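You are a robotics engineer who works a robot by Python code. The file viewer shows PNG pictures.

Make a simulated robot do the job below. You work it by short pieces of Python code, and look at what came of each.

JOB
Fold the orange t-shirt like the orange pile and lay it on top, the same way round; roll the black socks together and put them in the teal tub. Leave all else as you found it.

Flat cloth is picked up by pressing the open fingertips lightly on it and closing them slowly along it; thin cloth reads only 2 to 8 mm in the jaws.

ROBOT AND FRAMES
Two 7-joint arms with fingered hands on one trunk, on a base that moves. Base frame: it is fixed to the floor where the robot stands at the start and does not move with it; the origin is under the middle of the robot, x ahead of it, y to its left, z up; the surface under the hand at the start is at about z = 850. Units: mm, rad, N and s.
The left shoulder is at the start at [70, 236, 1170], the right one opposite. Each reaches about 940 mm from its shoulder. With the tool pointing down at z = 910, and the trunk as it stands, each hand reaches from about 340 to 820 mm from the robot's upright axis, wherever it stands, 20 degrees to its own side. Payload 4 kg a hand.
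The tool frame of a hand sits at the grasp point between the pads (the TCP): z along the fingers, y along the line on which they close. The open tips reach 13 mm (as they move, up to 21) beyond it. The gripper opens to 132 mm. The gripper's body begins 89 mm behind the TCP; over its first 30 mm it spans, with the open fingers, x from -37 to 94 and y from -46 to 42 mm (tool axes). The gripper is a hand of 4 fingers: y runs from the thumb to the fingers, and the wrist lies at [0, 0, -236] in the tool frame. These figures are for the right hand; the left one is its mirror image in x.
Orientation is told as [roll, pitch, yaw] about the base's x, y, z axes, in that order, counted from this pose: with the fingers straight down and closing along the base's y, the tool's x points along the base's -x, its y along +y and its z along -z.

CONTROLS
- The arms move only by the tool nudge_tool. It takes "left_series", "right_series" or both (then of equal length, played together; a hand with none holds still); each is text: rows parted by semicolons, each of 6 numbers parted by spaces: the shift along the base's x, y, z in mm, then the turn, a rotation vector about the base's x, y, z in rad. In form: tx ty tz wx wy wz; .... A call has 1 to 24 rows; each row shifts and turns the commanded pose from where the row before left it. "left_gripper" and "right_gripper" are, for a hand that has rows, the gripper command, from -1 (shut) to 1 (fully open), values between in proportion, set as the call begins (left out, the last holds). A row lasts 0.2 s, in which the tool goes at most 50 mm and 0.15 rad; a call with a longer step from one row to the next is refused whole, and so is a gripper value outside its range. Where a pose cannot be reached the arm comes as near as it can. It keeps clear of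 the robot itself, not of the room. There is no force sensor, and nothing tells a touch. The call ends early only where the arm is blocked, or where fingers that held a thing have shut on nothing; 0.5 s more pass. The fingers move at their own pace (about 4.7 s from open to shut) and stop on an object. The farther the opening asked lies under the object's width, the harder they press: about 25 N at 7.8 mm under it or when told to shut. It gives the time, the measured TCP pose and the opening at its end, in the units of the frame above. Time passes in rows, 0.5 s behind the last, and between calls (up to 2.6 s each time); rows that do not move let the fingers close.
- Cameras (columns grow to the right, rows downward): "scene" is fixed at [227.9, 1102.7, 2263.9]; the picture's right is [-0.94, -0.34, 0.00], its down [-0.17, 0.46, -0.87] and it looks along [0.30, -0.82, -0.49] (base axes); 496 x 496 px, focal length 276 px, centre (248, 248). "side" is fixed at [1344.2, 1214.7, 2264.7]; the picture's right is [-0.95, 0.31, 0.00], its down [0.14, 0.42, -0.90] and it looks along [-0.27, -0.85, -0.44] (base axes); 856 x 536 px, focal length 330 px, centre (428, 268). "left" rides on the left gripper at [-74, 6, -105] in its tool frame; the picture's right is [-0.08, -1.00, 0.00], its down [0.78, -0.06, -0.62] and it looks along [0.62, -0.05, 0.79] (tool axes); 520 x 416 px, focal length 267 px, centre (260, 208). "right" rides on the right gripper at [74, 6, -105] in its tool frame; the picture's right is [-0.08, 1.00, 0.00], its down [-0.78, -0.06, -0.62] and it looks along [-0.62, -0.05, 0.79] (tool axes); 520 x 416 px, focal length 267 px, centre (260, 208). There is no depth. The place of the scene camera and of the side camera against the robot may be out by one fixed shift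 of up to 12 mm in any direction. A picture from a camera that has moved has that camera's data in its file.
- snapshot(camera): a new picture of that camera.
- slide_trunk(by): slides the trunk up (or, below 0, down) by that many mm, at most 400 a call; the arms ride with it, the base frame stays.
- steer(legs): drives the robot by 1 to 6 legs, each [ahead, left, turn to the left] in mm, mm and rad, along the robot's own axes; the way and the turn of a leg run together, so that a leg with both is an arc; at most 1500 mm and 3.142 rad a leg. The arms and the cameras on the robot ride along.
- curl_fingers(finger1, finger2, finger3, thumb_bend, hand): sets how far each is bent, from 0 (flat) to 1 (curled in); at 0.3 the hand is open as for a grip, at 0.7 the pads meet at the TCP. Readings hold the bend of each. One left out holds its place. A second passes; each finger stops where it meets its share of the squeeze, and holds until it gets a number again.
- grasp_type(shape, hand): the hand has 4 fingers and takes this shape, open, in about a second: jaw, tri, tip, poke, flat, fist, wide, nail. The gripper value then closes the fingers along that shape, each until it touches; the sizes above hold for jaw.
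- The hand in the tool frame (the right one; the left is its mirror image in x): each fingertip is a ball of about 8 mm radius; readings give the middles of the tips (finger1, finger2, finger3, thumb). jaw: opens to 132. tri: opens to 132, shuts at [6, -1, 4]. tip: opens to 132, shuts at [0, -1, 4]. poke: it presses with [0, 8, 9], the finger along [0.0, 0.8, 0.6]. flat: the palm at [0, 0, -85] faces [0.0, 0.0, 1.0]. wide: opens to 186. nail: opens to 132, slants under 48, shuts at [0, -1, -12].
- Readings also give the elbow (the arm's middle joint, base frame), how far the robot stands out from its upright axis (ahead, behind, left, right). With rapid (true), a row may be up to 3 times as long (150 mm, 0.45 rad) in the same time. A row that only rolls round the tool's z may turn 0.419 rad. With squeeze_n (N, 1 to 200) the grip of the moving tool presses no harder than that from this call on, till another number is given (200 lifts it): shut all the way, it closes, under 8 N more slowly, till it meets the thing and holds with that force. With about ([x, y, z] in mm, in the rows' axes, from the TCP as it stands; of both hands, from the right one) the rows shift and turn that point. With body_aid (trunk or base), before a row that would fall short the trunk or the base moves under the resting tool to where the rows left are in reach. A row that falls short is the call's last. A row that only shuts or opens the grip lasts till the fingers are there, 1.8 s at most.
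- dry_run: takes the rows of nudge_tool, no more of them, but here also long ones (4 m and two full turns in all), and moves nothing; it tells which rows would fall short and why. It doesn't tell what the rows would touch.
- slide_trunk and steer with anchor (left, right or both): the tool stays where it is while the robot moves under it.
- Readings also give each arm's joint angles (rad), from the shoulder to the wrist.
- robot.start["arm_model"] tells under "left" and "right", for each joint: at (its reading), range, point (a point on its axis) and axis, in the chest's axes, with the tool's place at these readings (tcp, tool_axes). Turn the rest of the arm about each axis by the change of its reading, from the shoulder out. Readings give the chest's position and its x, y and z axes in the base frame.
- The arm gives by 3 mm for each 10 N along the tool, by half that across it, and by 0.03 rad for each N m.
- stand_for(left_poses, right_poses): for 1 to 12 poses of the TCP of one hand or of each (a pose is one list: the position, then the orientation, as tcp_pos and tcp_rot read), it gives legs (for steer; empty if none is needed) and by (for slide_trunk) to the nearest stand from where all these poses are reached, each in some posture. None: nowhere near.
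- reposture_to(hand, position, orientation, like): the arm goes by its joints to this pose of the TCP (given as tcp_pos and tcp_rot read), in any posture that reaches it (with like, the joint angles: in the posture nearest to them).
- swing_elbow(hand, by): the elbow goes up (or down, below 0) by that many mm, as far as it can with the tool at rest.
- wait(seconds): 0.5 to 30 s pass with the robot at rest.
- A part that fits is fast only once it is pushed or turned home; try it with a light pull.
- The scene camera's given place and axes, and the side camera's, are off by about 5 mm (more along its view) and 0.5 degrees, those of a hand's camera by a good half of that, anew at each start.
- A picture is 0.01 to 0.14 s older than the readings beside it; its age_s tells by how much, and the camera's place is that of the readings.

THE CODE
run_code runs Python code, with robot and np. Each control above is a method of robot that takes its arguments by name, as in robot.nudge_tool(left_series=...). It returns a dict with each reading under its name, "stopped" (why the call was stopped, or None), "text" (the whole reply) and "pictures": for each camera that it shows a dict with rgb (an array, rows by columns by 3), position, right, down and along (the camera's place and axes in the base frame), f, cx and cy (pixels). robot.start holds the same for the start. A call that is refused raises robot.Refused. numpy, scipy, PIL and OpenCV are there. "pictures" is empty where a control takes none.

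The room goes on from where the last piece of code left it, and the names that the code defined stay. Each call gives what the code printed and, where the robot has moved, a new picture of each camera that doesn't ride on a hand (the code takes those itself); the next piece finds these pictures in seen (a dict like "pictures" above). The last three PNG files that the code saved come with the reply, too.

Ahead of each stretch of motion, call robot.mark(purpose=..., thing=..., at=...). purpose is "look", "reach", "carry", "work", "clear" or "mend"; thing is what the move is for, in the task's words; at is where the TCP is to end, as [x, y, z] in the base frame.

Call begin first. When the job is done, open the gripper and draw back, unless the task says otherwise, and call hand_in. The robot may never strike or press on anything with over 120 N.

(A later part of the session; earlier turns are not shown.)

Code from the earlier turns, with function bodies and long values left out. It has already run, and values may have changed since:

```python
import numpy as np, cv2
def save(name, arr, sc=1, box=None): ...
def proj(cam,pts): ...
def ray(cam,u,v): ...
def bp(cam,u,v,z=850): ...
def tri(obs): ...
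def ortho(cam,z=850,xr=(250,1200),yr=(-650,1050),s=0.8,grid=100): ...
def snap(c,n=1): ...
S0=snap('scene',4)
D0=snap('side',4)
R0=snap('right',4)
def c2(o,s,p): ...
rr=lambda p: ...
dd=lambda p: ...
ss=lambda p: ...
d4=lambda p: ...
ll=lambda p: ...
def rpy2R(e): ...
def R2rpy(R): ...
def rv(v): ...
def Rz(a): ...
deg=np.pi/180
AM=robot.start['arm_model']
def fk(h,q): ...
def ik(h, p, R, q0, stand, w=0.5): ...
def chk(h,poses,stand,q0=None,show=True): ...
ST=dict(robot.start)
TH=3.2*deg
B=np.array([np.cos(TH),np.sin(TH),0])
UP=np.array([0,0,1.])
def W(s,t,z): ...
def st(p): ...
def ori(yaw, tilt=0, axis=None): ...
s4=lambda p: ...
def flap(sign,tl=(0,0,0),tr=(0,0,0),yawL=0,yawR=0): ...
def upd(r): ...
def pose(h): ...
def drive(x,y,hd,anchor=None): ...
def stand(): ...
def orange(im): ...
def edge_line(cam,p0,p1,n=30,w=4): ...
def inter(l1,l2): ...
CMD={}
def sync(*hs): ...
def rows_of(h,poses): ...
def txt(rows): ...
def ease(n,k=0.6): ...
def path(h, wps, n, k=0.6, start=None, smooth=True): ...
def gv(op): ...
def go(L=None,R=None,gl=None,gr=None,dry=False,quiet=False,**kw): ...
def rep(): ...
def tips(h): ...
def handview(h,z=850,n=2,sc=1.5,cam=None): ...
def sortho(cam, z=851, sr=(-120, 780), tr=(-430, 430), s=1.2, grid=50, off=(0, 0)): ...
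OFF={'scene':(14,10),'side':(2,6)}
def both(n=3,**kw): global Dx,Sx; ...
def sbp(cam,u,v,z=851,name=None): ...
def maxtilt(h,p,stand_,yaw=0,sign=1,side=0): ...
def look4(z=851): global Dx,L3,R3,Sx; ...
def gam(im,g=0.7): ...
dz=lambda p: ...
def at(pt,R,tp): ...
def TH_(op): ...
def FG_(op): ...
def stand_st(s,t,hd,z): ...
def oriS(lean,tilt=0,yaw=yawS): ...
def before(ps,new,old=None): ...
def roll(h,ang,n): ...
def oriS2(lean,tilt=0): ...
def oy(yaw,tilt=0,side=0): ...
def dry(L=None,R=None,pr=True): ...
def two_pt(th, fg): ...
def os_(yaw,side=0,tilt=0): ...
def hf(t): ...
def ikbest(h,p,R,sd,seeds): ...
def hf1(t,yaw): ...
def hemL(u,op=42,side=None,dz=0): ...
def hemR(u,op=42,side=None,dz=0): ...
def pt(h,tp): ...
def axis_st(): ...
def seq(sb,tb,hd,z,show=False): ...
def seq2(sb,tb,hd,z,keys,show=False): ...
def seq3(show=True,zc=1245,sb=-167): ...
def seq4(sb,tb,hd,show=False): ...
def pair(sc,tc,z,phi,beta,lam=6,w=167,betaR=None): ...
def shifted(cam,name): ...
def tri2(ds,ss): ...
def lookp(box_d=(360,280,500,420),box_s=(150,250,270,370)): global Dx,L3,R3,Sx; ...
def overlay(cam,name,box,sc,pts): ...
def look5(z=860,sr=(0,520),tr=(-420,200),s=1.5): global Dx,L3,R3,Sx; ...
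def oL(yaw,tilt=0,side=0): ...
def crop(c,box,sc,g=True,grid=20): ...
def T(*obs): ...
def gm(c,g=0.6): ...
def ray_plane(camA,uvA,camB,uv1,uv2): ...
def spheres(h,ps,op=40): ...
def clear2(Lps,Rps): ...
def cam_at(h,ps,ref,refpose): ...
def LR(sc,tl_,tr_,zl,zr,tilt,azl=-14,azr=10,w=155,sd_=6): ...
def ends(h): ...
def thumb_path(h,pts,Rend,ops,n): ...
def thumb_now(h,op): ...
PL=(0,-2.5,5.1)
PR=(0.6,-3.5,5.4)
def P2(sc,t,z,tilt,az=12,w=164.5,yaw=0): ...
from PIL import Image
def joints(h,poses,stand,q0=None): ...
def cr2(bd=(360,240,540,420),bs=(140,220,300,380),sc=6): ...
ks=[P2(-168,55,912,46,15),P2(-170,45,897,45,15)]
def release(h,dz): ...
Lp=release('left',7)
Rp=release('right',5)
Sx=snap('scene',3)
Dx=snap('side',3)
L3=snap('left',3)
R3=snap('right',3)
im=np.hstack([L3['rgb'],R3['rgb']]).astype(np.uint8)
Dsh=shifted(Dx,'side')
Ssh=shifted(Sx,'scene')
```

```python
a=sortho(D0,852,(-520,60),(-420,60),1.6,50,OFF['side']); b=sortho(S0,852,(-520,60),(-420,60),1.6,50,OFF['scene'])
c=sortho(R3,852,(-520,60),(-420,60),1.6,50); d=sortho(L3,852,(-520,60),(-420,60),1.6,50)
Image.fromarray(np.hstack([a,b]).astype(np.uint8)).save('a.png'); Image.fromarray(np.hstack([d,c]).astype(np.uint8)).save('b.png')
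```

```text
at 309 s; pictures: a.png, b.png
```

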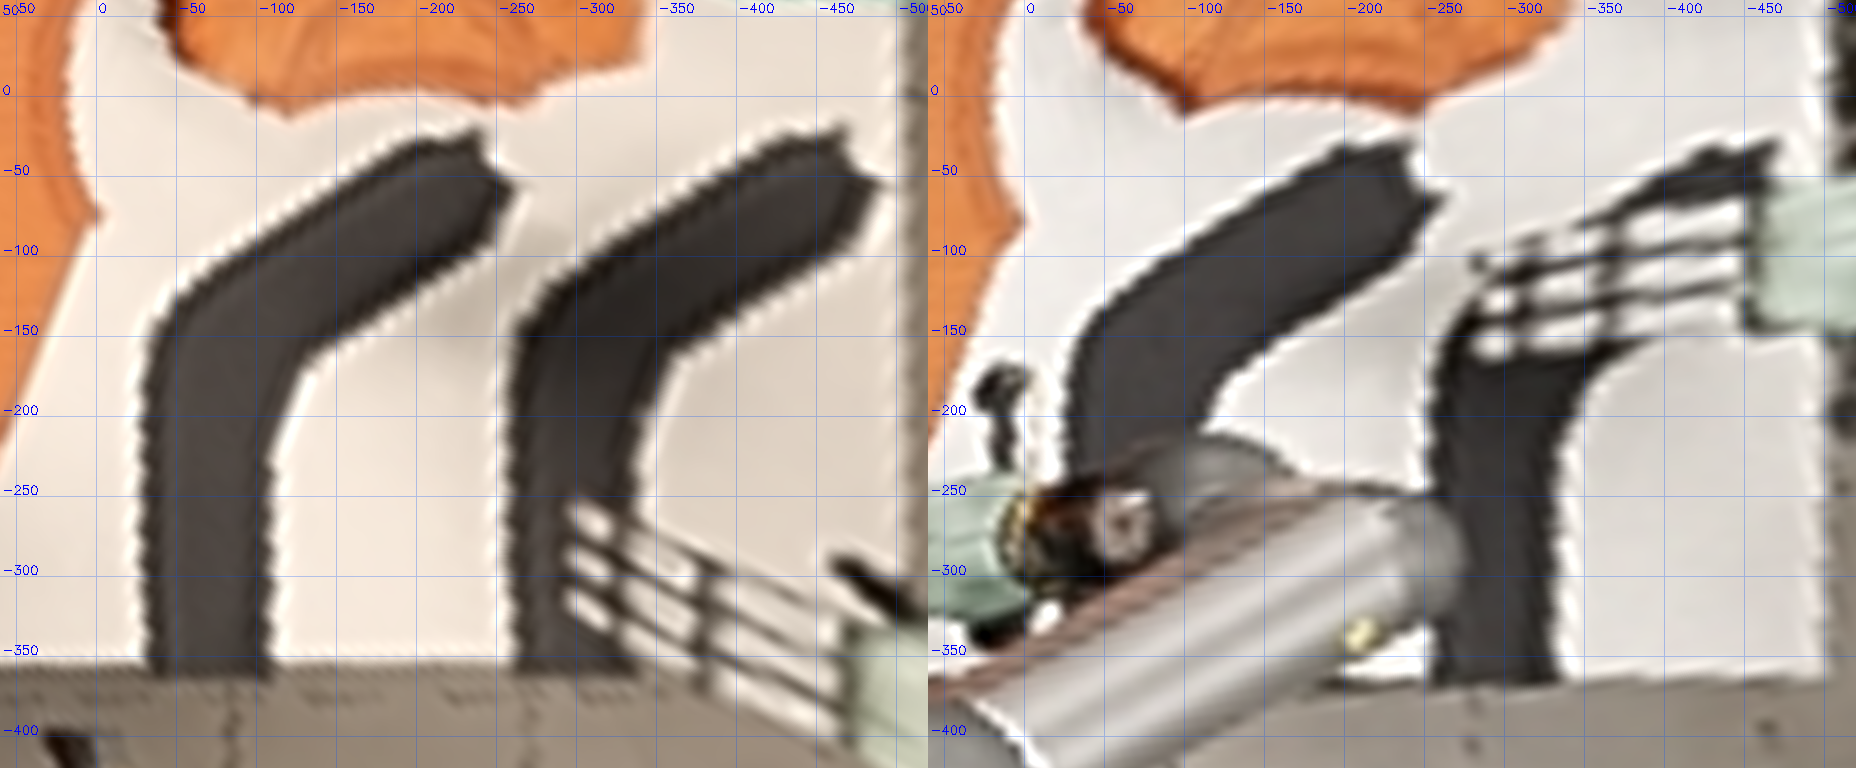

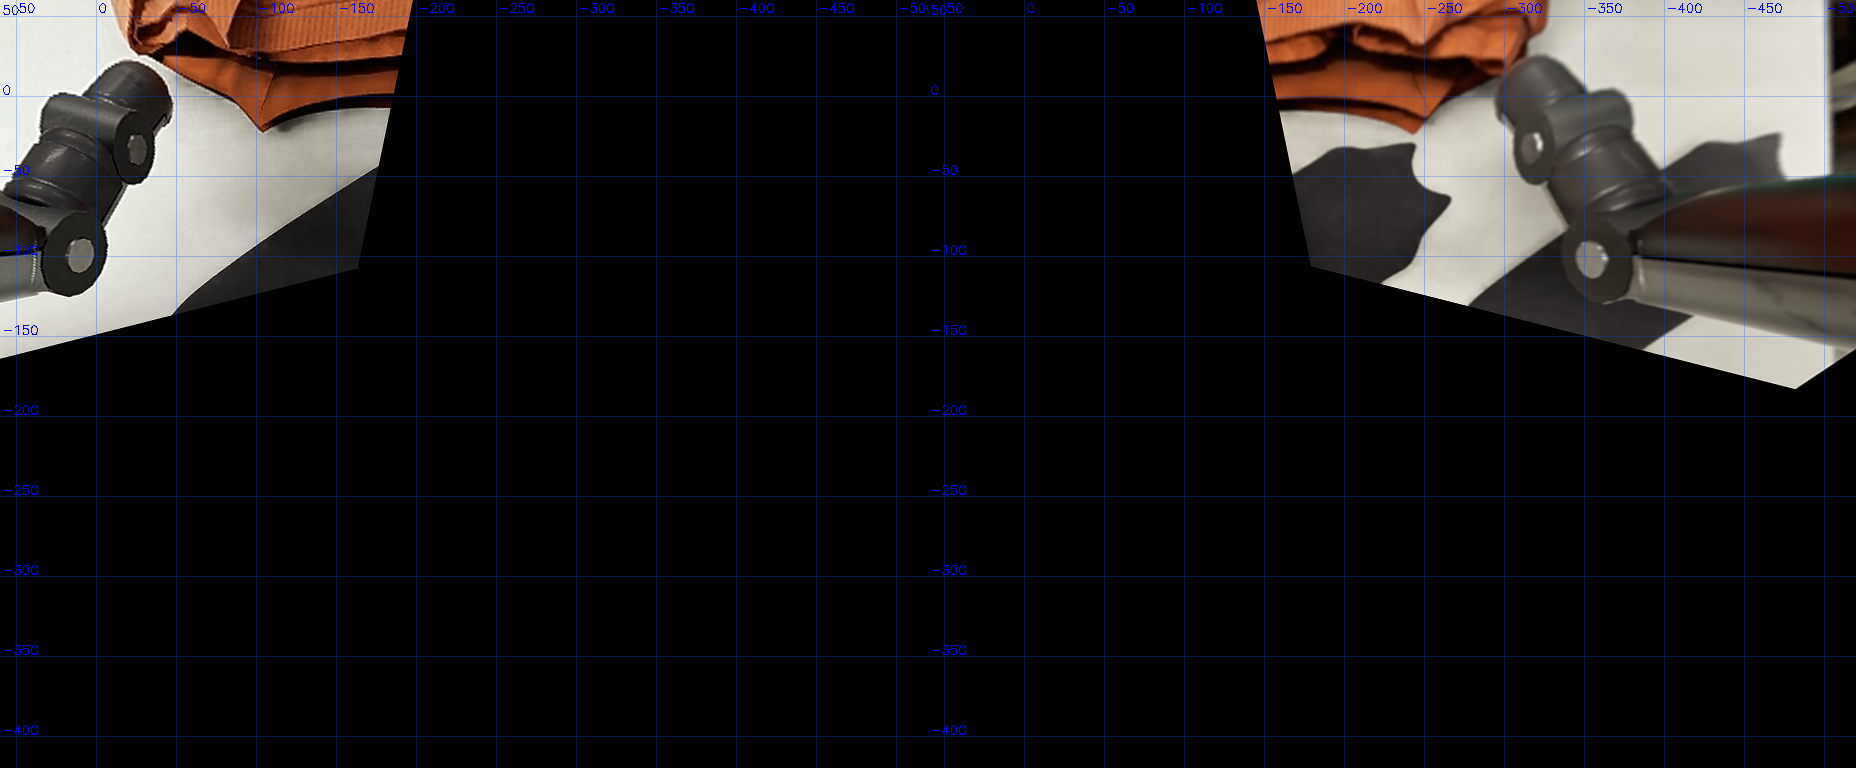

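```python
g=lambda im,gam=0.5:(255*(im/255.)**gam).astype('u1')
save('a.png',g(R0['rgb']),2)
save('b.png',g(sortho(R0,852,(-520,60),(-420,60),2,50),0.6))
save('c.png',g(R3['rgb'][0:380,0:220]),3)
```

```text
at 309 s; pictures: a.png, b.png, c.png
```

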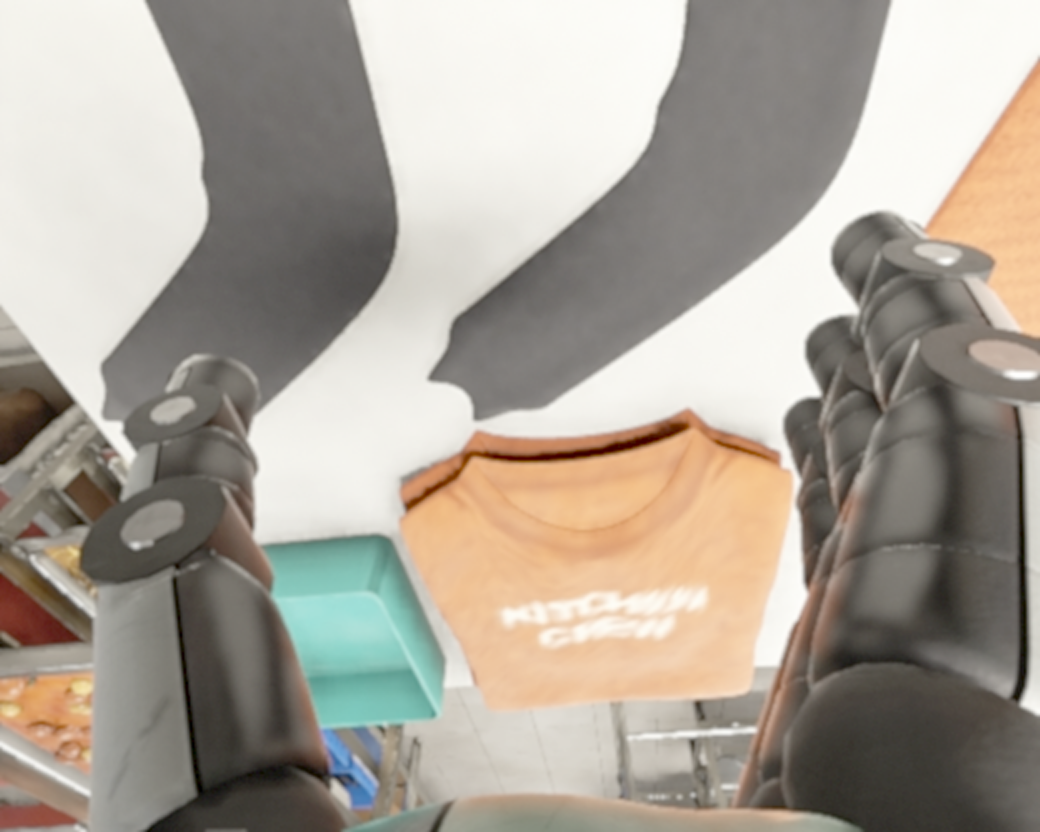

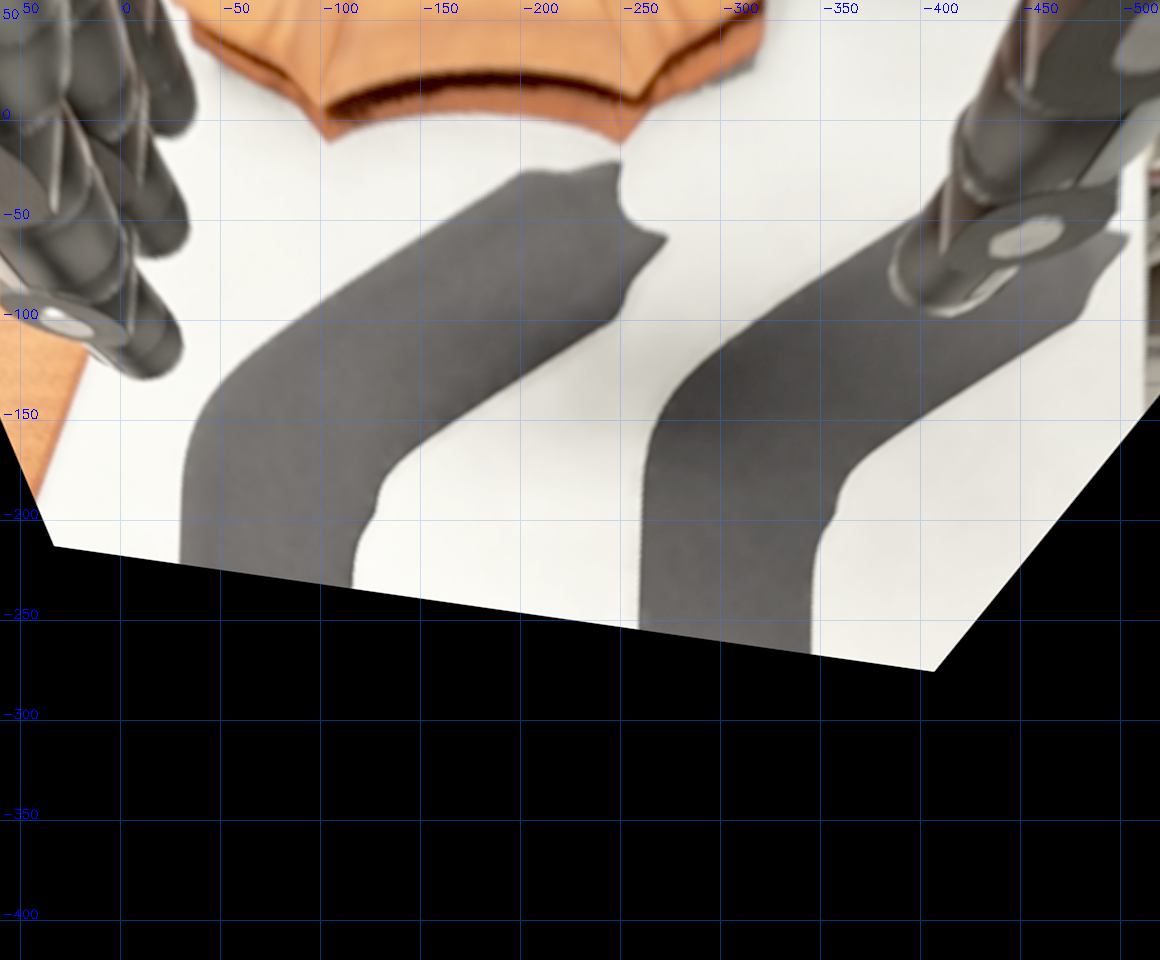

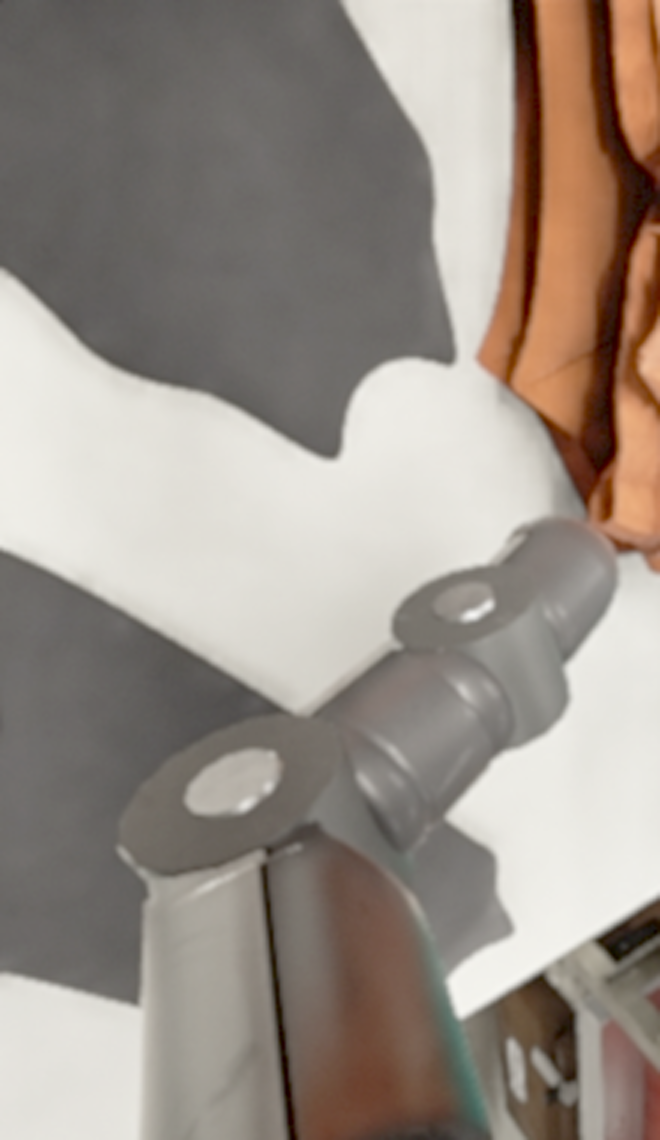

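```python
def marg(h,q):
    rg=np.array(AM[h]['range']); return np.minimum(q-rg[:,0],rg[:,1]-q).min()
def trial(h,poses,stand,q0):
    q=np.array(q0); worst=0; mm=9; qs=[]
    for p,R in poses:
        q,e,er=ik(h,p,R,q,stand); worst=max(worst,e+200*er); mm=min(mm,marg(h,q)); qs.append(q)
    return worst,mm,qs
qL=np.array(ST['left_joint angles']); qR=np.array(ST['right_joint angles'])
Ls=[(W(-200,-250,950),oy(-90,-20)),(W(-290,-322,860),oy(-90,0)),(W(-290,-301,990),oy(-90,0)),(W(-20,-280,960),oy(-90,0)),(W(-61,-301,862),oy(-90,0))]
Rs=[(W(-380,-130,950),oy(-20,-20)),(W(-431,-65,860),oy(34,0)),(W(-419,-74,990),oy(34,0)),(W(-140,-50,960),oy(34,0)),(W(-189,-74,862),oy(34,0))]
Fl=[(W(-73,-330,870),oy(-90,-40)),(W(-73,-320,890),oy(-90,0)),(W(-73,-290,890),oy(-90,25)),(W(-73,-270,880),oy(-90,50))]
for sb in (-200,-260,-320):
  for tb in (-700,-760):
    for z in (1244,1380):
        stn=stand_st(sb,tb,0,z)
        a=trial('left',Ls,stn,qL); b=trial('right',Rs,stn,qR); c=trial('left',Fl,stn,a[2][-1])
        print(sb,tb,z,'L %.1f %.2f | R %.1f %.2f | flip %.1f %.2f'%(a[0],a[1],b[0],b[1],c[0],c[1]),np.round(c[2][0],2),np.round(c[2][-1],2))
```

```text
-200 -700 1244 L 80.1 0.03 | R 103.8 0.03 | flip 275.1 0.03 [-0.2  0.2 -0.4  2.5 -1.4 -1.8  1.9] [ 0.  -0.2 -0.1  1.9 -0.  -2.   0.2]
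-200 -700 1380 L 53.0 0.03 | R 7.6 0.03 | flip 22.7 0.03 [ 1.1  0.5 -2.1  2.2 -1.  -1.5  3. ] [ 1.3 -0.1 -2.5  0.7 -1.4  1.1  2.1]
-200 -760 1244 L 45.4 0.03 | R 60.1 0.03 | flip 43.2 0.03 [ 1.   0.8 -1.5  2.4 -1.4 -1.2  3. ] [ 1.7 -0.  -2.5  0.9 -1.4  1.2  2.2]
-200 -760 1380 L 16.4 0.03 | R 18.3 0.03 | flip 60.2 0.03 [ 1.3  0.5 -2.3  2.1 -0.8 -1.3  3. ] [ 1.4 -0.1 -2.5  0.7 -1.3  1.1  2.2]
-260 -700 1244 L 75.3 0.03 | R 101.4 0.03 | flip 42.3 0.03 [-0.1  0.5 -0.4  2.5 -1.4 -1.6  2.1] [ 1.7  0.1 -2.5  1.2 -1.4  1.2  2.2]
-260 -700 1380 L 51.7 0.03 | R 23.4 0.03 | flip 20.8 0.03 [ 1.4  0.5 -2.5  2.2 -0.6 -1.4  3. ] [ 1.4  0.  -2.5  0.8 -1.4  1.1  2.1]
-260 -760 1244 L 37.4 0.03 | R 54.8 0.03 | flip 45.3 0.03 [ 1.   0.9 -1.5  2.5 -1.4 -1.2  3. ] [ 1.7  0.1 -2.5  1.  -1.4  1.2  2.1]
-260 -760 1380 L 17.0 0.03 | R 53.8 0.03 | flip 58.6 0.03 [ 1.4  0.7 -2.5  2.1  0.2 -1.2  2.1] [ 1.4 -0.  -2.5  0.6 -1.4  1.1  2. ]
-320 -700 1244 L 68.4 0.03 | R 102.2 0.03 | flip 52.0 0.03 [ 0.9  1.  -1.5  2.5 -1.4 -1.4  3. ] [ 1.7  0.2 -2.5  1.2 -1.4  1.1  2.1]
-320 -700 1380 L 43.9 0.03 | R 64.9 0.03 | flip 22.8 0.03 [ 0.7  1.1 -2.   2.2  0.9 -1.   1. ] [ 1.4  0.1 -2.5  0.8 -1.4  1.   2. ]
-320 -760 1244 L 31.4 0.03 | R 95.3 0.03 | flip 51.6 0.03 [-0.   0.9 -0.3  2.5 -1.3 -1.2  2.1] [ 1.7  0.2 -2.5  1.1 -1.4  1.1  2.1]
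-320 -760 1380 L 11.2 0.03 | R 93.9 0.03 | flip 59.5 0.03 [ 1.1  1.  -2.4  2.1  0.5 -1.1  1.6] [ 1.4  0.1 -2.5  0.7 -1.4  1.   2. ]
at 309 s; pictures: none, as the robot has not moved
```

```python
stn=stand_st(-230,-800,0,1330)
joints('left',Ls,stn); print()
joints('right',Rs,stn); print()
rng=np.random.default_rng(0)
def multi(h,ps,stand,n=12):
    rg=np.array(AM[h]['range']); sol=[]
    for i in range(n):
        q0=rg[:,0]+(rg[:,1]-rg[:,0])*(0.15+0.7*rng.random(7))
        q,e,er=ik(h,ps[0],ps[1],q0,stand,w=0.05)
        if e+200*er<1.5:
            mid=rg.mean(1)
            q2,e2,er2=ik(h,ps[0],ps[1],q+0.3*(mid-q),stand,w=0.05)
            if e2+200*er2<1.5: q=q2
            sol.append((marg(h,q),q))
    return sorted(sol,key=lambda a:-a[0])
for nm,h,pl_ in (('R pick','right',Rs[1]),('R place','right',Rs[4]),('L pick','left',Ls[1]),('L place','left',Ls[4])):
    s_=multi(h,pl_,stn); print(nm,[(round(m,2),np.round(q,1).tolist()) for m,q in s_[:4]])
```

```text
left tcp [-200. -250.] 950 e 0.0 elbow [  78. -392.] 1274 wrist [-200. -331.] 1172 1.40 0.30 -1.62 1.71 -1.44 -0.51 2.96
left tcp [-290. -322.] 860 e 0.0 elbow [ -24. -398.] 1221 wrist [-290. -322.] 1096 1.25 0.00 -1.64 1.29 -1.42 -0.28 2.85
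left tcp [-290. -301.] 990 e 3.4 elbow [ -22. -381.] 1340 wrist [-290. -298.] 1226 1.61 0.01 -1.71 1.42 -1.44 0.07 2.97
left tcp [ -20. -280.] 960 e 0.0 elbow [ 204. -441.] 1334 wrist [ -20. -280.] 1196 1.60 0.69 -1.80 1.75 -1.36 -0.01 2.63
left tcp [ -61. -301.] 862 e 0.0 elbow [ 170. -425.] 1278 wrist [ -61. -301.] 1098 1.43 0.58 -1.87 1.68 -1.21 -0.16 2.66

right tcp [-380. -130.] 950 e 0.0 elbow [-441. -536.] 1040 wrist [-380. -211.] 1172 0.49 -0.06 -0.09 1.54 -0.36 -1.70 -0.77
right tcp [-431.  -65.] 860 e 0.0 elbow [-460. -409.] 1189 wrist [-431.  -65.] 1096 1.06 -0.01 -0.06 0.34 -0.28 -1.39 -1.86
right tcp [-419.  -74.] 990 e 0.0 elbow [-444. -424.] 1161 wrist [-419.  -74.] 1226 0.97 -0.06 0.06 0.87 -0.32 -1.85 -1.84
right tcp [-140.  -50.] 960 e 55.4 elbow [-333. -414.] 1254 wrist [-174. -100.] 1197 1.23 -0.37 -0.17 0.24 -0.32 -1.35 -1.44
right tcp [-189.  -74.] 862 e 36.1 elbow [-336. -424.] 1218 wrist [-204. -110.] 1103 1.12 -0.36 -0.17 0.18 -0.00 -1.24 -1.76

R pick [(np.float64(0.37), [1.0, -0.0, -0.0, 0.4, -0.1, -1.4, -2.0]), (np.float64(0.24), [1.1, 0.0, -0.1, 0.3, -0.3, -1.4, -1.8]), (np.float64(0.22), [1.1, 0.0, -0.1, 0.3, -0.4, -1.3, -1.8]), (np.float64(0.21), [1.1, 0.0, -0.1, 0.2, -0.4, -1.3, -1.8])]
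R place []
L pick [(np.float64(0.13), [0.3, -0.2, -0.6, 1.5, -0.0, -1.9, 0.6]), (np.float64(0.12), [0.3, -0.2, -0.5, 1.5, -0.2, -1.9, 0.8]), (np.float64(0.12), [0.3, -0.2, -0.7, 1.5, 0.3, -1.9, 0.4]), (np.float64(0.12), [0.3, -0.3, -0.5, 1.5, -0.3, -1.9, 0.8])]
L place [(np.float64(0.09), [1.3, 0.6, -1.6, 1.6, -1.4, -0.3, 2.6]), (np.float64(0.04), [0.2, 0.1, -0.3, 1.8, 0.4, -2.0, -0.1]), (np.float64(0.04), [0.2, 0.1, -0.3, 1.8, 0.4, -2.0, -0.1]), (np.float64(0.03), [1.2, 0.6, -1.5, 1.6, -1.4, -0.3, 2.6])]
at 309 s; pictures: none, as the robot has not moved
```

```python
a=sortho(Dx,0,(-1800,200),(-1500,900),0.4,200,OFF['side']); b=sortho(Sx,0,(-1800,200),(-1500,900),0.4,200,OFF['scene'])
Image.fromarray(np.hstack([a,b]).astype(np.uint8)).save('a.png')
save('b.png',D0['rgb'],3,(290,180,640,480)); save('c.png',S0['rgb'],3,(130,140,496,440))
```

```text
at 309 s; pictures: a.png, b.png, c.png
```

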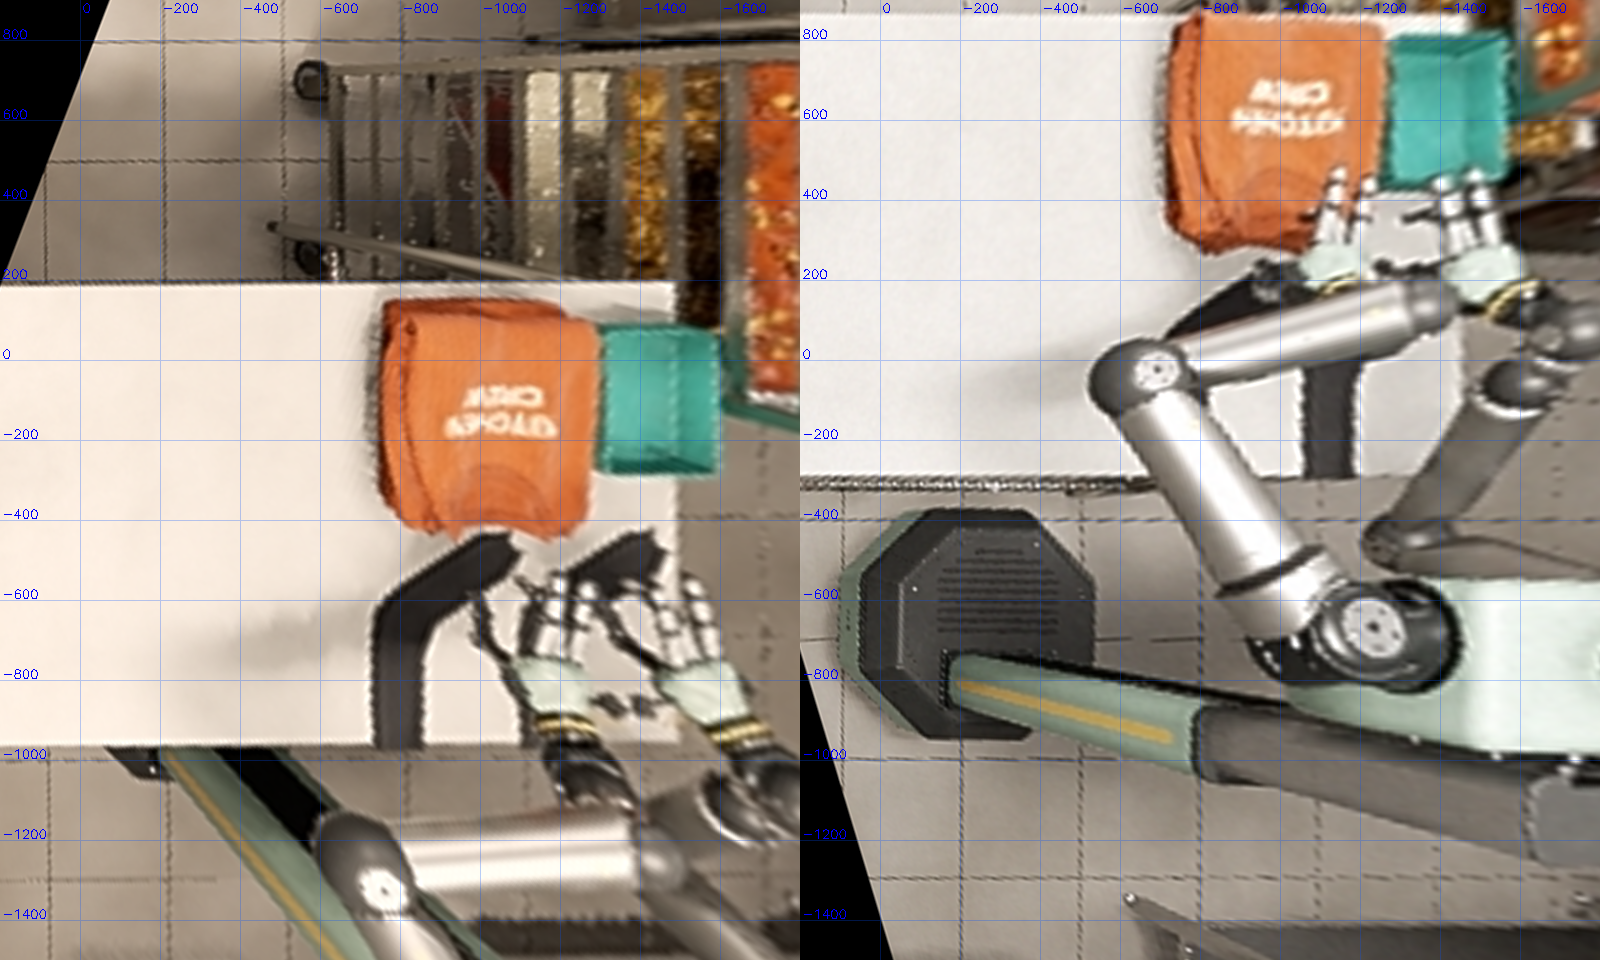

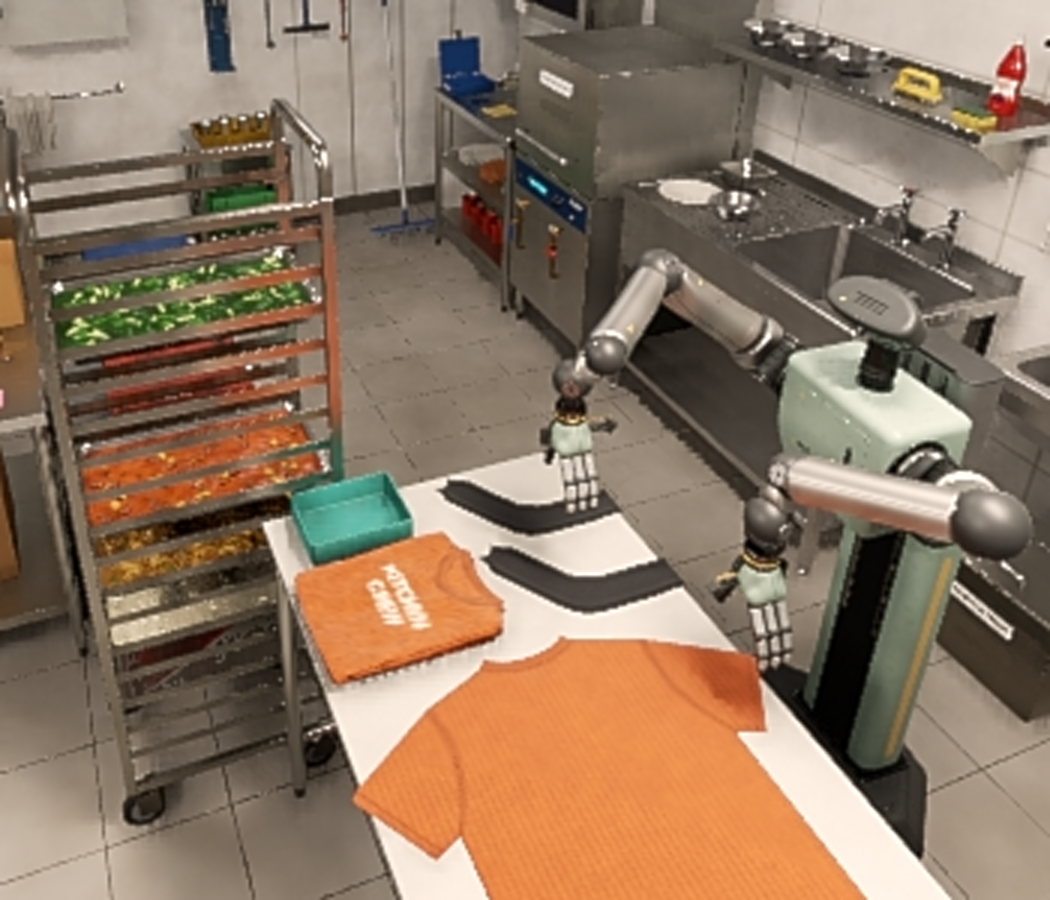

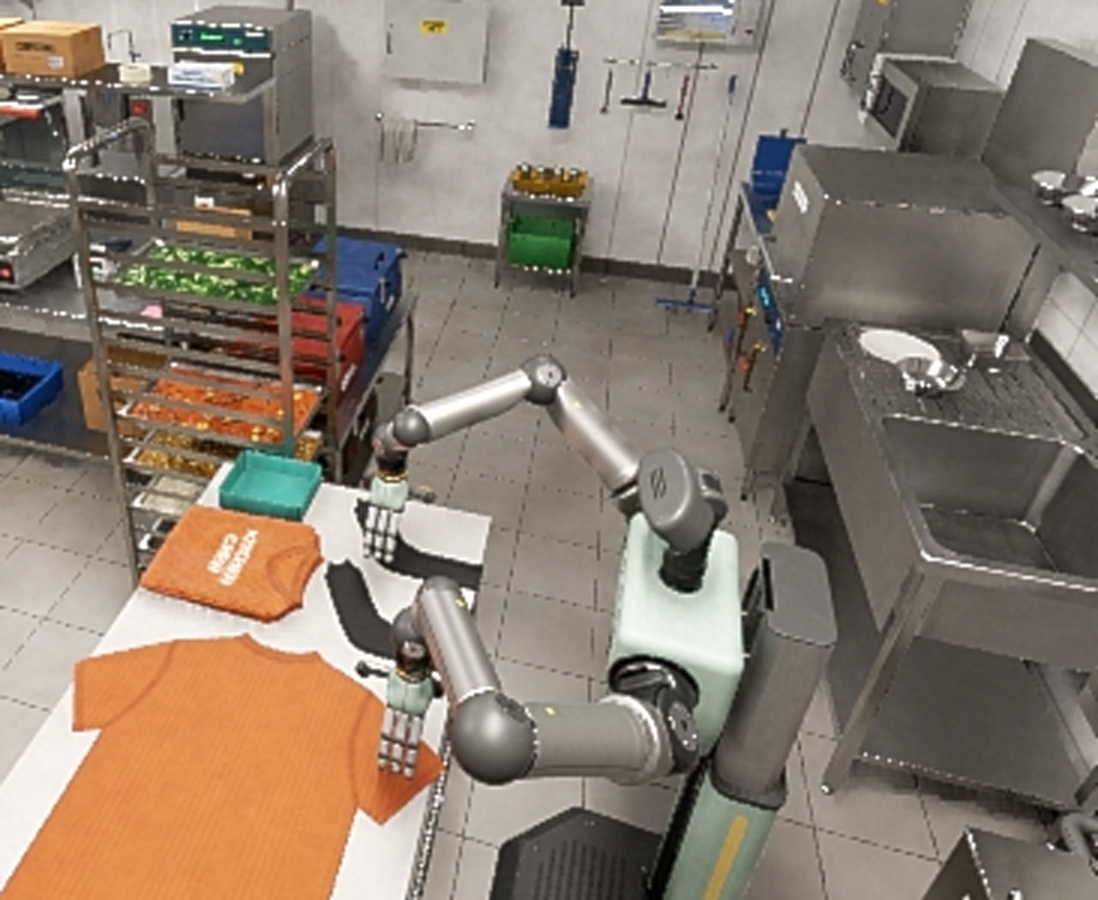

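```python
def ride(ps,st0,st1):
    p,R=ps; Q=Rz(st1[2]-st0[2]); d=p-np.array([st0[0],st0[1],st0[3]])
    return (np.array([st1[0],st1[1],st1[3]])+Q@d,Q@R)
X,Y,H=ST['robot x, y, heading']; st0=(X,Y,H,ST['chest position'][2])
def interp(keys,n=4):
    out=[]
    for a,b in zip(keys[:-1],keys[1:]): out+=path('left',[b],n,k=0,start=a)
    return out
for sb,tb,hd,z in [(-775,-490,62,1244),(-775,-490,62,1180),(-775,-490,62,1320),(-790,-440,68,1244)]:
    stn=stand_st(sb,tb,hd,z)
    l0=ride(CMD['left'],st0,stn); r0=ride(CMD['right'],st0,stn)
    Ls=[l0,(W(-61,-322,930),oy(90)),(W(-61,-322,860),oy(90)),(W(-100,-301,980),oy(90)),(W(-240,-301,950),oy(90)),(W(-290,-301,862),oy(90))]
    Rs=[r0,(W(-202,-65,930),oy(34)),(W(-202,-65,860),oy(34)),(W(-230,-74,980),oy(34)),(W(-370,-74,950),oy(34)),(W(-419,-74,862),oy(34))]
    a=trial('left',interp(Ls),stn,qL); b=trial('right',interp(Rs),stn,qR)
    print(sb,tb,hd,z,'L %.1f %.2f | R %.1f %.2f'%(a[0],a[1],b[0],b[1]))
    if z==1244 and hd==62:
        print(np.round(st(l0[0])),np.round(st(r0[0])))
        joints('left',interp(Ls,2),stn); joints('right',interp(Rs,2),stn)
```

```text
-775 -490 62 1244 L 101.1 0.03 | R 103.1 0.03
[-216. -261.] [-288. -121.]
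left tcp [-138. -291.] 963 e 101.1 elbow [-308. -647.] 1056 wrist [-240. -358.] 1118 0.88 0.41 -0.71 1.63 -1.44 -1.10 2.97
left tcp [ -61. -322.] 930 e 0.0 elbow [-350. -495.] 1072 wrist [ -61. -322.] 1166 0.96 -0.11 0.19 0.97 -0.59 -1.98 2.59
left tcp [ -61. -322.] 895 e 0.0 elbow [-352. -503.] 1062 wrist [ -61. -322.] 1131 0.92 -0.09 0.16 0.93 -0.59 -1.90 2.60
left tcp [ -61. -322.] 860 e 0.0 elbow [-352. -512.] 1054 wrist [ -61. -322.] 1096 0.90 -0.06 0.11 0.87 -0.58 -1.81 2.61
left tcp [ -80. -311.] 920 e 0.0 elbow [-366. -496.] 1049 wrist [ -81. -311.] 1156 0.88 -0.12 0.06 1.08 -0.32 -1.98 2.40
left tcp [-100. -301.] 980 e 48.1 elbow [-363. -492.] 1057 wrist [ -95. -297.] 1199 0.91 -0.11 -0.09 1.15 -0.00 -1.98 2.20
left tcp [-170. -301.] 965 e 82.6 elbow [-427. -518.] 980 wrist [-192. -320.] 1167 0.60 -0.12 -0.17 1.59 -0.00 -1.98 2.27
left tcp [-240. -301.] 950 e 94.8 elbow [-483. -546.] 939 wrist [-275. -336.] 1144 0.39 -0.12 -0.28 1.85 -0.00 -1.98 2.36
left tcp [-265. -301.] 906 e 71.1 elbow [-501. -557.] 928 wrist [-291. -329.] 1111 0.32 -0.11 -0.32 1.85 -0.00 -1.98 2.40
left tcp [-290. -301.] 862 e 45.5 elbow [-516. -566.] 921 wrist [-307. -320.] 1079 0.27 -0.11 -0.36 1.82 -0.00 -1.98 2.44
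right tcp [-245.  -93.] 962 e 0.0 elbow [-604. -219.] 974 wrist [-337.  -94.] 1180 0.56 -0.22 -0.03 1.70 -0.08 -1.90 -0.51
right tcp [-202.  -65.] 930 e 0.0 elbow [-532. -166.] 1068 wrist [-202.  -65.] 1166 0.94 -0.18 -0.05 0.98 -0.19 -1.94 -0.74
right tcp [-202.  -65.] 895 e 0.0 elbow [-539. -166.] 1058 wrist [-202.  -65.] 1131 0.90 -0.17 -0.06 0.94 -0.19 -1.87 -0.74
right tcp [-202.  -65.] 860 e 0.0 elbow [-544. -165.] 1051 wrist [-202.  -65.] 1096 0.88 -0.16 -0.08 0.89 -0.18 -1.79 -0.73
right tcp [-216.  -70.] 920 e 0.0 elbow [-543. -171.] 1049 wrist [-216.  -70.] 1156 0.87 -0.17 -0.05 1.07 -0.19 -1.96 -0.74
right tcp [-230.  -74.] 980 e 50.5 elbow [-542. -166.] 1054 wrist [-225.  -73.] 1198 0.89 -0.16 -0.13 1.17 0.00 -1.98 -0.88
right tcp [-300.  -74.] 965 e 89.6 elbow [-621. -182.] 967 wrist [-335.  -86.] 1163 0.55 -0.09 -0.14 1.67 0.00 -1.98 -0.92
right tcp [-370.  -74.] 950 e 103.1 elbow [-695. -200.] 923 wrist [-425.  -96.] 1138 0.31 -0.04 -0.11 1.99 -0.00 -1.98 -0.96
right tcp [-395.  -74.] 906 e 79.5 elbow [-720. -208.] 913 wrist [-440.  -93.] 1107 0.22 -0.02 -0.10 2.00 -0.00 -1.98 -0.98
right tcp [-419.  -74.] 862 e 54.1 elbow [-742. -215.] 906 wrist [-451.  -88.] 1075 0.16 -0.01 -0.08 1.99 -0.00 -1.98 -1.00
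-775 -490 62 1180 L 191.7 0.03 | R 190.9 0.03
-775 -490 62 1320 L 79.2 0.03 | R 52.3 0.03
-790 -440 68 1244 L 95.2 0.03 | R 109.0 0.03
at 309 s; pictures: none, as the robot has not moved
```

```python
QUP={'left':np.array([2.29,0.31,-2.25,1.44,-1.25,0.72,0.5]),'right':np.array([2.29,0.31,-2.25,1.44,-1.25,0.72,1.5])}
print(AM['left']['at'])
for sb,tb,hd,z in [(-775,-490,62,1244),(-775,-490,62,1180),(-775,-490,62,1300),(-790,-440,68,1244),(-760,-490,62,1244)]:
    stn=stand_st(sb,tb,hd,z)
    Ls=[(W(-61,-322,930),oy(90)),(W(-61,-322,860),oy(90)),(W(-100,-301,980),oy(90)),(W(-240,-301,950),oy(90)),(W(-290,-301,862),oy(90))]
    Rs=[(W(-202,-65,930),oy(34)),(W(-202,-65,860),oy(34)),(W(-230,-74,980),oy(34)),(W(-370,-74,950),oy(34)),(W(-419,-74,862),oy(34))]
    a=trial('left',Ls[:1]*3+interp(Ls),stn,QUP['left']); b=trial('right',Rs[:1]*3+interp(Rs),stn,QUP['right'])
    print(sb,tb,hd,z,'L %.1f %.2f | R %.1f %.2f'%(a[0],a[1],b[0],b[1]))
    if z==1244 and sb==-775:
        joints('left',Ls[:1]+interp(Ls,2),stn,QUP['left']); joints('right',Rs[:1]+interp(Rs,2),stn,QUP['right'])
```

```text
[2.38028, 0.75154, -2.17346, 2.20418, -1.23587, 0.45448, -1.786]
-775 -490 62 1244 L 0.0 0.03 | R 0.0 0.03
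left tcp [ -61. -322.] 930 e 0.0 elbow [-295. -510.] 1311 wrist [ -61. -322.] 1166 1.83 0.07 -2.54 0.83 -0.95 0.80 -1.76
left tcp [ -61. -322.] 895 e 0.0 elbow [-293. -507.] 1288 wrist [ -61. -322.] 1131 1.77 0.06 -2.54 0.80 -0.92 0.77 -1.75
left tcp [ -61. -322.] 860 e 0.0 elbow [-293. -502.] 1261 wrist [ -61. -322.] 1096 1.69 0.05 -2.54 0.74 -0.89 0.75 -1.75
left tcp [ -80. -311.] 920 e 0.0 elbow [-294. -513.] 1312 wrist [ -81. -312.] 1156 1.83 0.08 -2.47 0.91 -0.97 0.73 -1.72
left tcp [-100. -301.] 980 e 0.0 elbow [-304. -518.] 1355 wrist [-100. -301.] 1216 1.96 0.09 -2.43 1.00 -1.04 0.76 -1.70
left tcp [-170. -301.] 965 e 0.0 elbow [-297. -551.] 1373 wrist [-170. -301.] 1201 2.01 0.19 -2.30 1.35 -1.03 0.56 -1.50
left tcp [-240. -301.] 950 e 0.0 elbow [-295. -563.] 1378 wrist [-240. -301.] 1186 2.02 0.23 -2.22 1.60 -1.02 0.43 -1.31
left tcp [-265. -301.] 906 e 0.0 elbow [-288. -555.] 1354 wrist [-265. -301.] 1142 1.95 0.22 -2.22 1.65 -0.98 0.32 -1.24
left tcp [-290. -301.] 862 e 0.0 elbow [-284. -543.] 1328 wrist [-290. -301.] 1098 1.86 0.19 -2.23 1.68 -0.94 0.23 -1.19
right tcp [-202.  -65.] 930 e 0.0 elbow [-500. -129.] 1303 wrist [-202.  -65.] 1166 1.81 -0.08 -2.54 0.77 -0.95 0.85 1.49
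right tcp [-202.  -65.] 895 e 0.0 elbow [-496. -130.] 1278 wrist [-202.  -65.] 1131 1.74 -0.09 -2.54 0.72 -0.93 0.81 1.49
right tcp [-202.  -65.] 860 e 0.0 elbow [-492. -135.] 1248 wrist [-202.  -65.] 1096 1.65 -0.10 -2.54 0.64 -0.92 0.79 1.47
right tcp [-216.  -70.] 920 e 0.0 elbow [-508. -111.] 1307 wrist [-216.  -70.] 1156 1.82 -0.02 -2.44 0.87 -0.99 0.73 1.48
right tcp [-230.  -74.] 980 e 0.0 elbow [-526. -101.] 1354 wrist [-230.  -74.] 1216 1.95 0.04 -2.39 1.01 -1.06 0.74 1.49
right tcp [-300.  -74.] 965 e 0.0 elbow [-576.  -42.] 1379 wrist [-300.  -74.] 1201 2.03 0.26 -2.32 1.42 -1.02 0.53 1.63
right tcp [-370.  -74.] 950 e 0.0 elbow [-622.   -1.] 1387 wrist [-370.  -74.] 1186 2.09 0.44 -2.32 1.73 -1.00 0.39 1.71
right tcp [-395.  -74.] 906 e 0.0 elbow [-626.   13.] 1365 wrist [-394.  -74.] 1142 2.02 0.48 -2.35 1.80 -0.95 0.28 1.74
right tcp [-419.  -74.] 862 e 0.0 elbow [-629.   24.] 1342 wrist [-419.  -74.] 1098 1.95 0.51 -2.38 1.84 -0.90 0.17 1.74
-775 -490 62 1180 L 0.0 0.03 | R 0.0 0.03
-775 -490 62 1300 L 0.0 0.03 | R 2.7 0.03
-790 -440 68 1244 L 0.0 0.03 | R 0.0 0.16
-760 -490 62 1244 L 0.0 0.03 | R 0.0 0.10
at 309 s; pictures: none, as the robot has not moved
```

```python
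def leg_to(cur,tgt):
    X,Y,H=cur; d=np.array([tgt[0]-X,tgt[1]-Y,0]); dh=tgt[2]-H
    dl=Rz(-H-dh/2)@d
    if abs(dh)>1e-4: dl=dl*(dh/2)/np.sin(dh/2)
    return [float(dl[0]),float(dl[1]),float(dh)]
def simlegs(cur,legs,n=10):
    X,Y,H=cur; out=[]
    for a,l,dh in legs:
        for i in range(n*10):
            v=Rz(H+dh/(20*n))@np.array([a,l,0])/(10*n); X+=v[0]; Y+=v[1]; H+=dh/(10*n)
            if i%10==9: out.append((X,Y,H))
    return out
cur=tuple(ST['robot x, y, heading'])
w1=stand_st(-600,-700,36,0)[:3]; w2=stand_st(-780,-485,63,0)[:3]
legs=[leg_to(cur,w1),leg_to(w1,w2)]; print(legs)
for X_,Y_,H_ in simlegs(cur,legs,6):
    s_,t_=st(np.array([X_,Y_,0])); d=np.hypot(max(0,-492-s_),max(0,-364-t_))
    hl=ride(CMD['left'],st0,(X_,Y_,H_,st0[3]))[0]; hr=ride(CMD['right'],st0,(X_,Y_,H_,st0[3]))[0]
    print(round(s_),round(t_),round((H_-TH)/deg),'d',round(d),np.round(st(hl)),np.round(st(hr)))
```

```text
[[-191.10746483937643, -423.8819653708279, 0.6381690667817771], [2.7839443268511825, -282.9991943045744, 0.4712388980384691]]
-218 -677 6 d 313 [-100.  -84.] [-256.  -67.]
-292 -698 12 d 334 [-112. -121.] [-266.  -87.]
-369 -710 18 d 346 [-128. -156.] [-278. -106.]
-446 -715 24 d 351 [-148. -190.] [-291. -124.]
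-523 -712 30 d 349 [-171. -221.] [-307. -140.]
-600 -700 36 d 353 [-198. -249.] [-324. -155.]
-637 -670 40 d 339 [-200. -252.] [-319. -149.]
-671 -638 45 d 327 [-203. -256.] [-313. -143.]
-703 -603 49 d 319 [-206. -259.] [-307. -137.]
-732 -566 54 d 313 [-210. -261.] [-301. -133.]
-757 -526 58 d 311 [-213. -264.] [-294. -128.]
-780 -485 63 d 312 [-217. -266.] [-286. -124.]
at 309 s; pictures: none, as the robot has not moved
```

```python
robot.mark(purpose='reach',thing='black sock (left one), cuff and toe',at=[float(v) for v in W(-61,-322,862)])
r=upd(robot.steer(legs=legs)); print(r['stopped']); sync(); rep(); print(axis_st()); print(ST['left_elbow'],ST['right_elbow'])
Sx=snap('scene',3); Dx=snap('side',3); L3=snap('left',3); R3=snap('right',3)
cr2((370,250,550,420),(160,230,320,380),6)
im=np.hstack([L3['rgb'],R3['rgb']]).astype(np.uint8); Image.fromarray(im).resize((1560,624),Image.LANCZOS).save('c.png')
```

```text
None
left [ 498.7 -183.4  995.7] st [-210.6 -271.5] err [0. 0. 0.] rot err 0.000 open 52.7 bend [0.04, 0.54, 0.01, 0.54] tips [[-23.5, 99.5, -9.0], [1.3, 33.8, 5.7], [23.5, 102.2, -10.8], [-0.5, -36.1, 3.3]] q [1.318, 0.59, -1.278, 2.053, -1.407, -0.829, 2.573]
right [ 643.  -247.   995.1] st [-282.1 -131. ] err [0. 0. 0.] rot err 0.000 open 52.7 bend [0.01, 0.54, 0.01, 0.54] tips [[22.9, 102.8, -13.2], [0.0, 34.4, 4.9], [-22.9, 102.7, -11.4], [0.1, -35.4, 2.4]] q [0.253, -0.056, -0.272, 2.155, 0.056, -1.621, -0.044]
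t 313.2 chest z 1244.0
[-774.  -494.5   62.3]
[96.0, -256.0, 1176.0] [575.9, -675.1, 916.0]
at 313 s; pictures: scene, side, a.png, b.png, c.png
```

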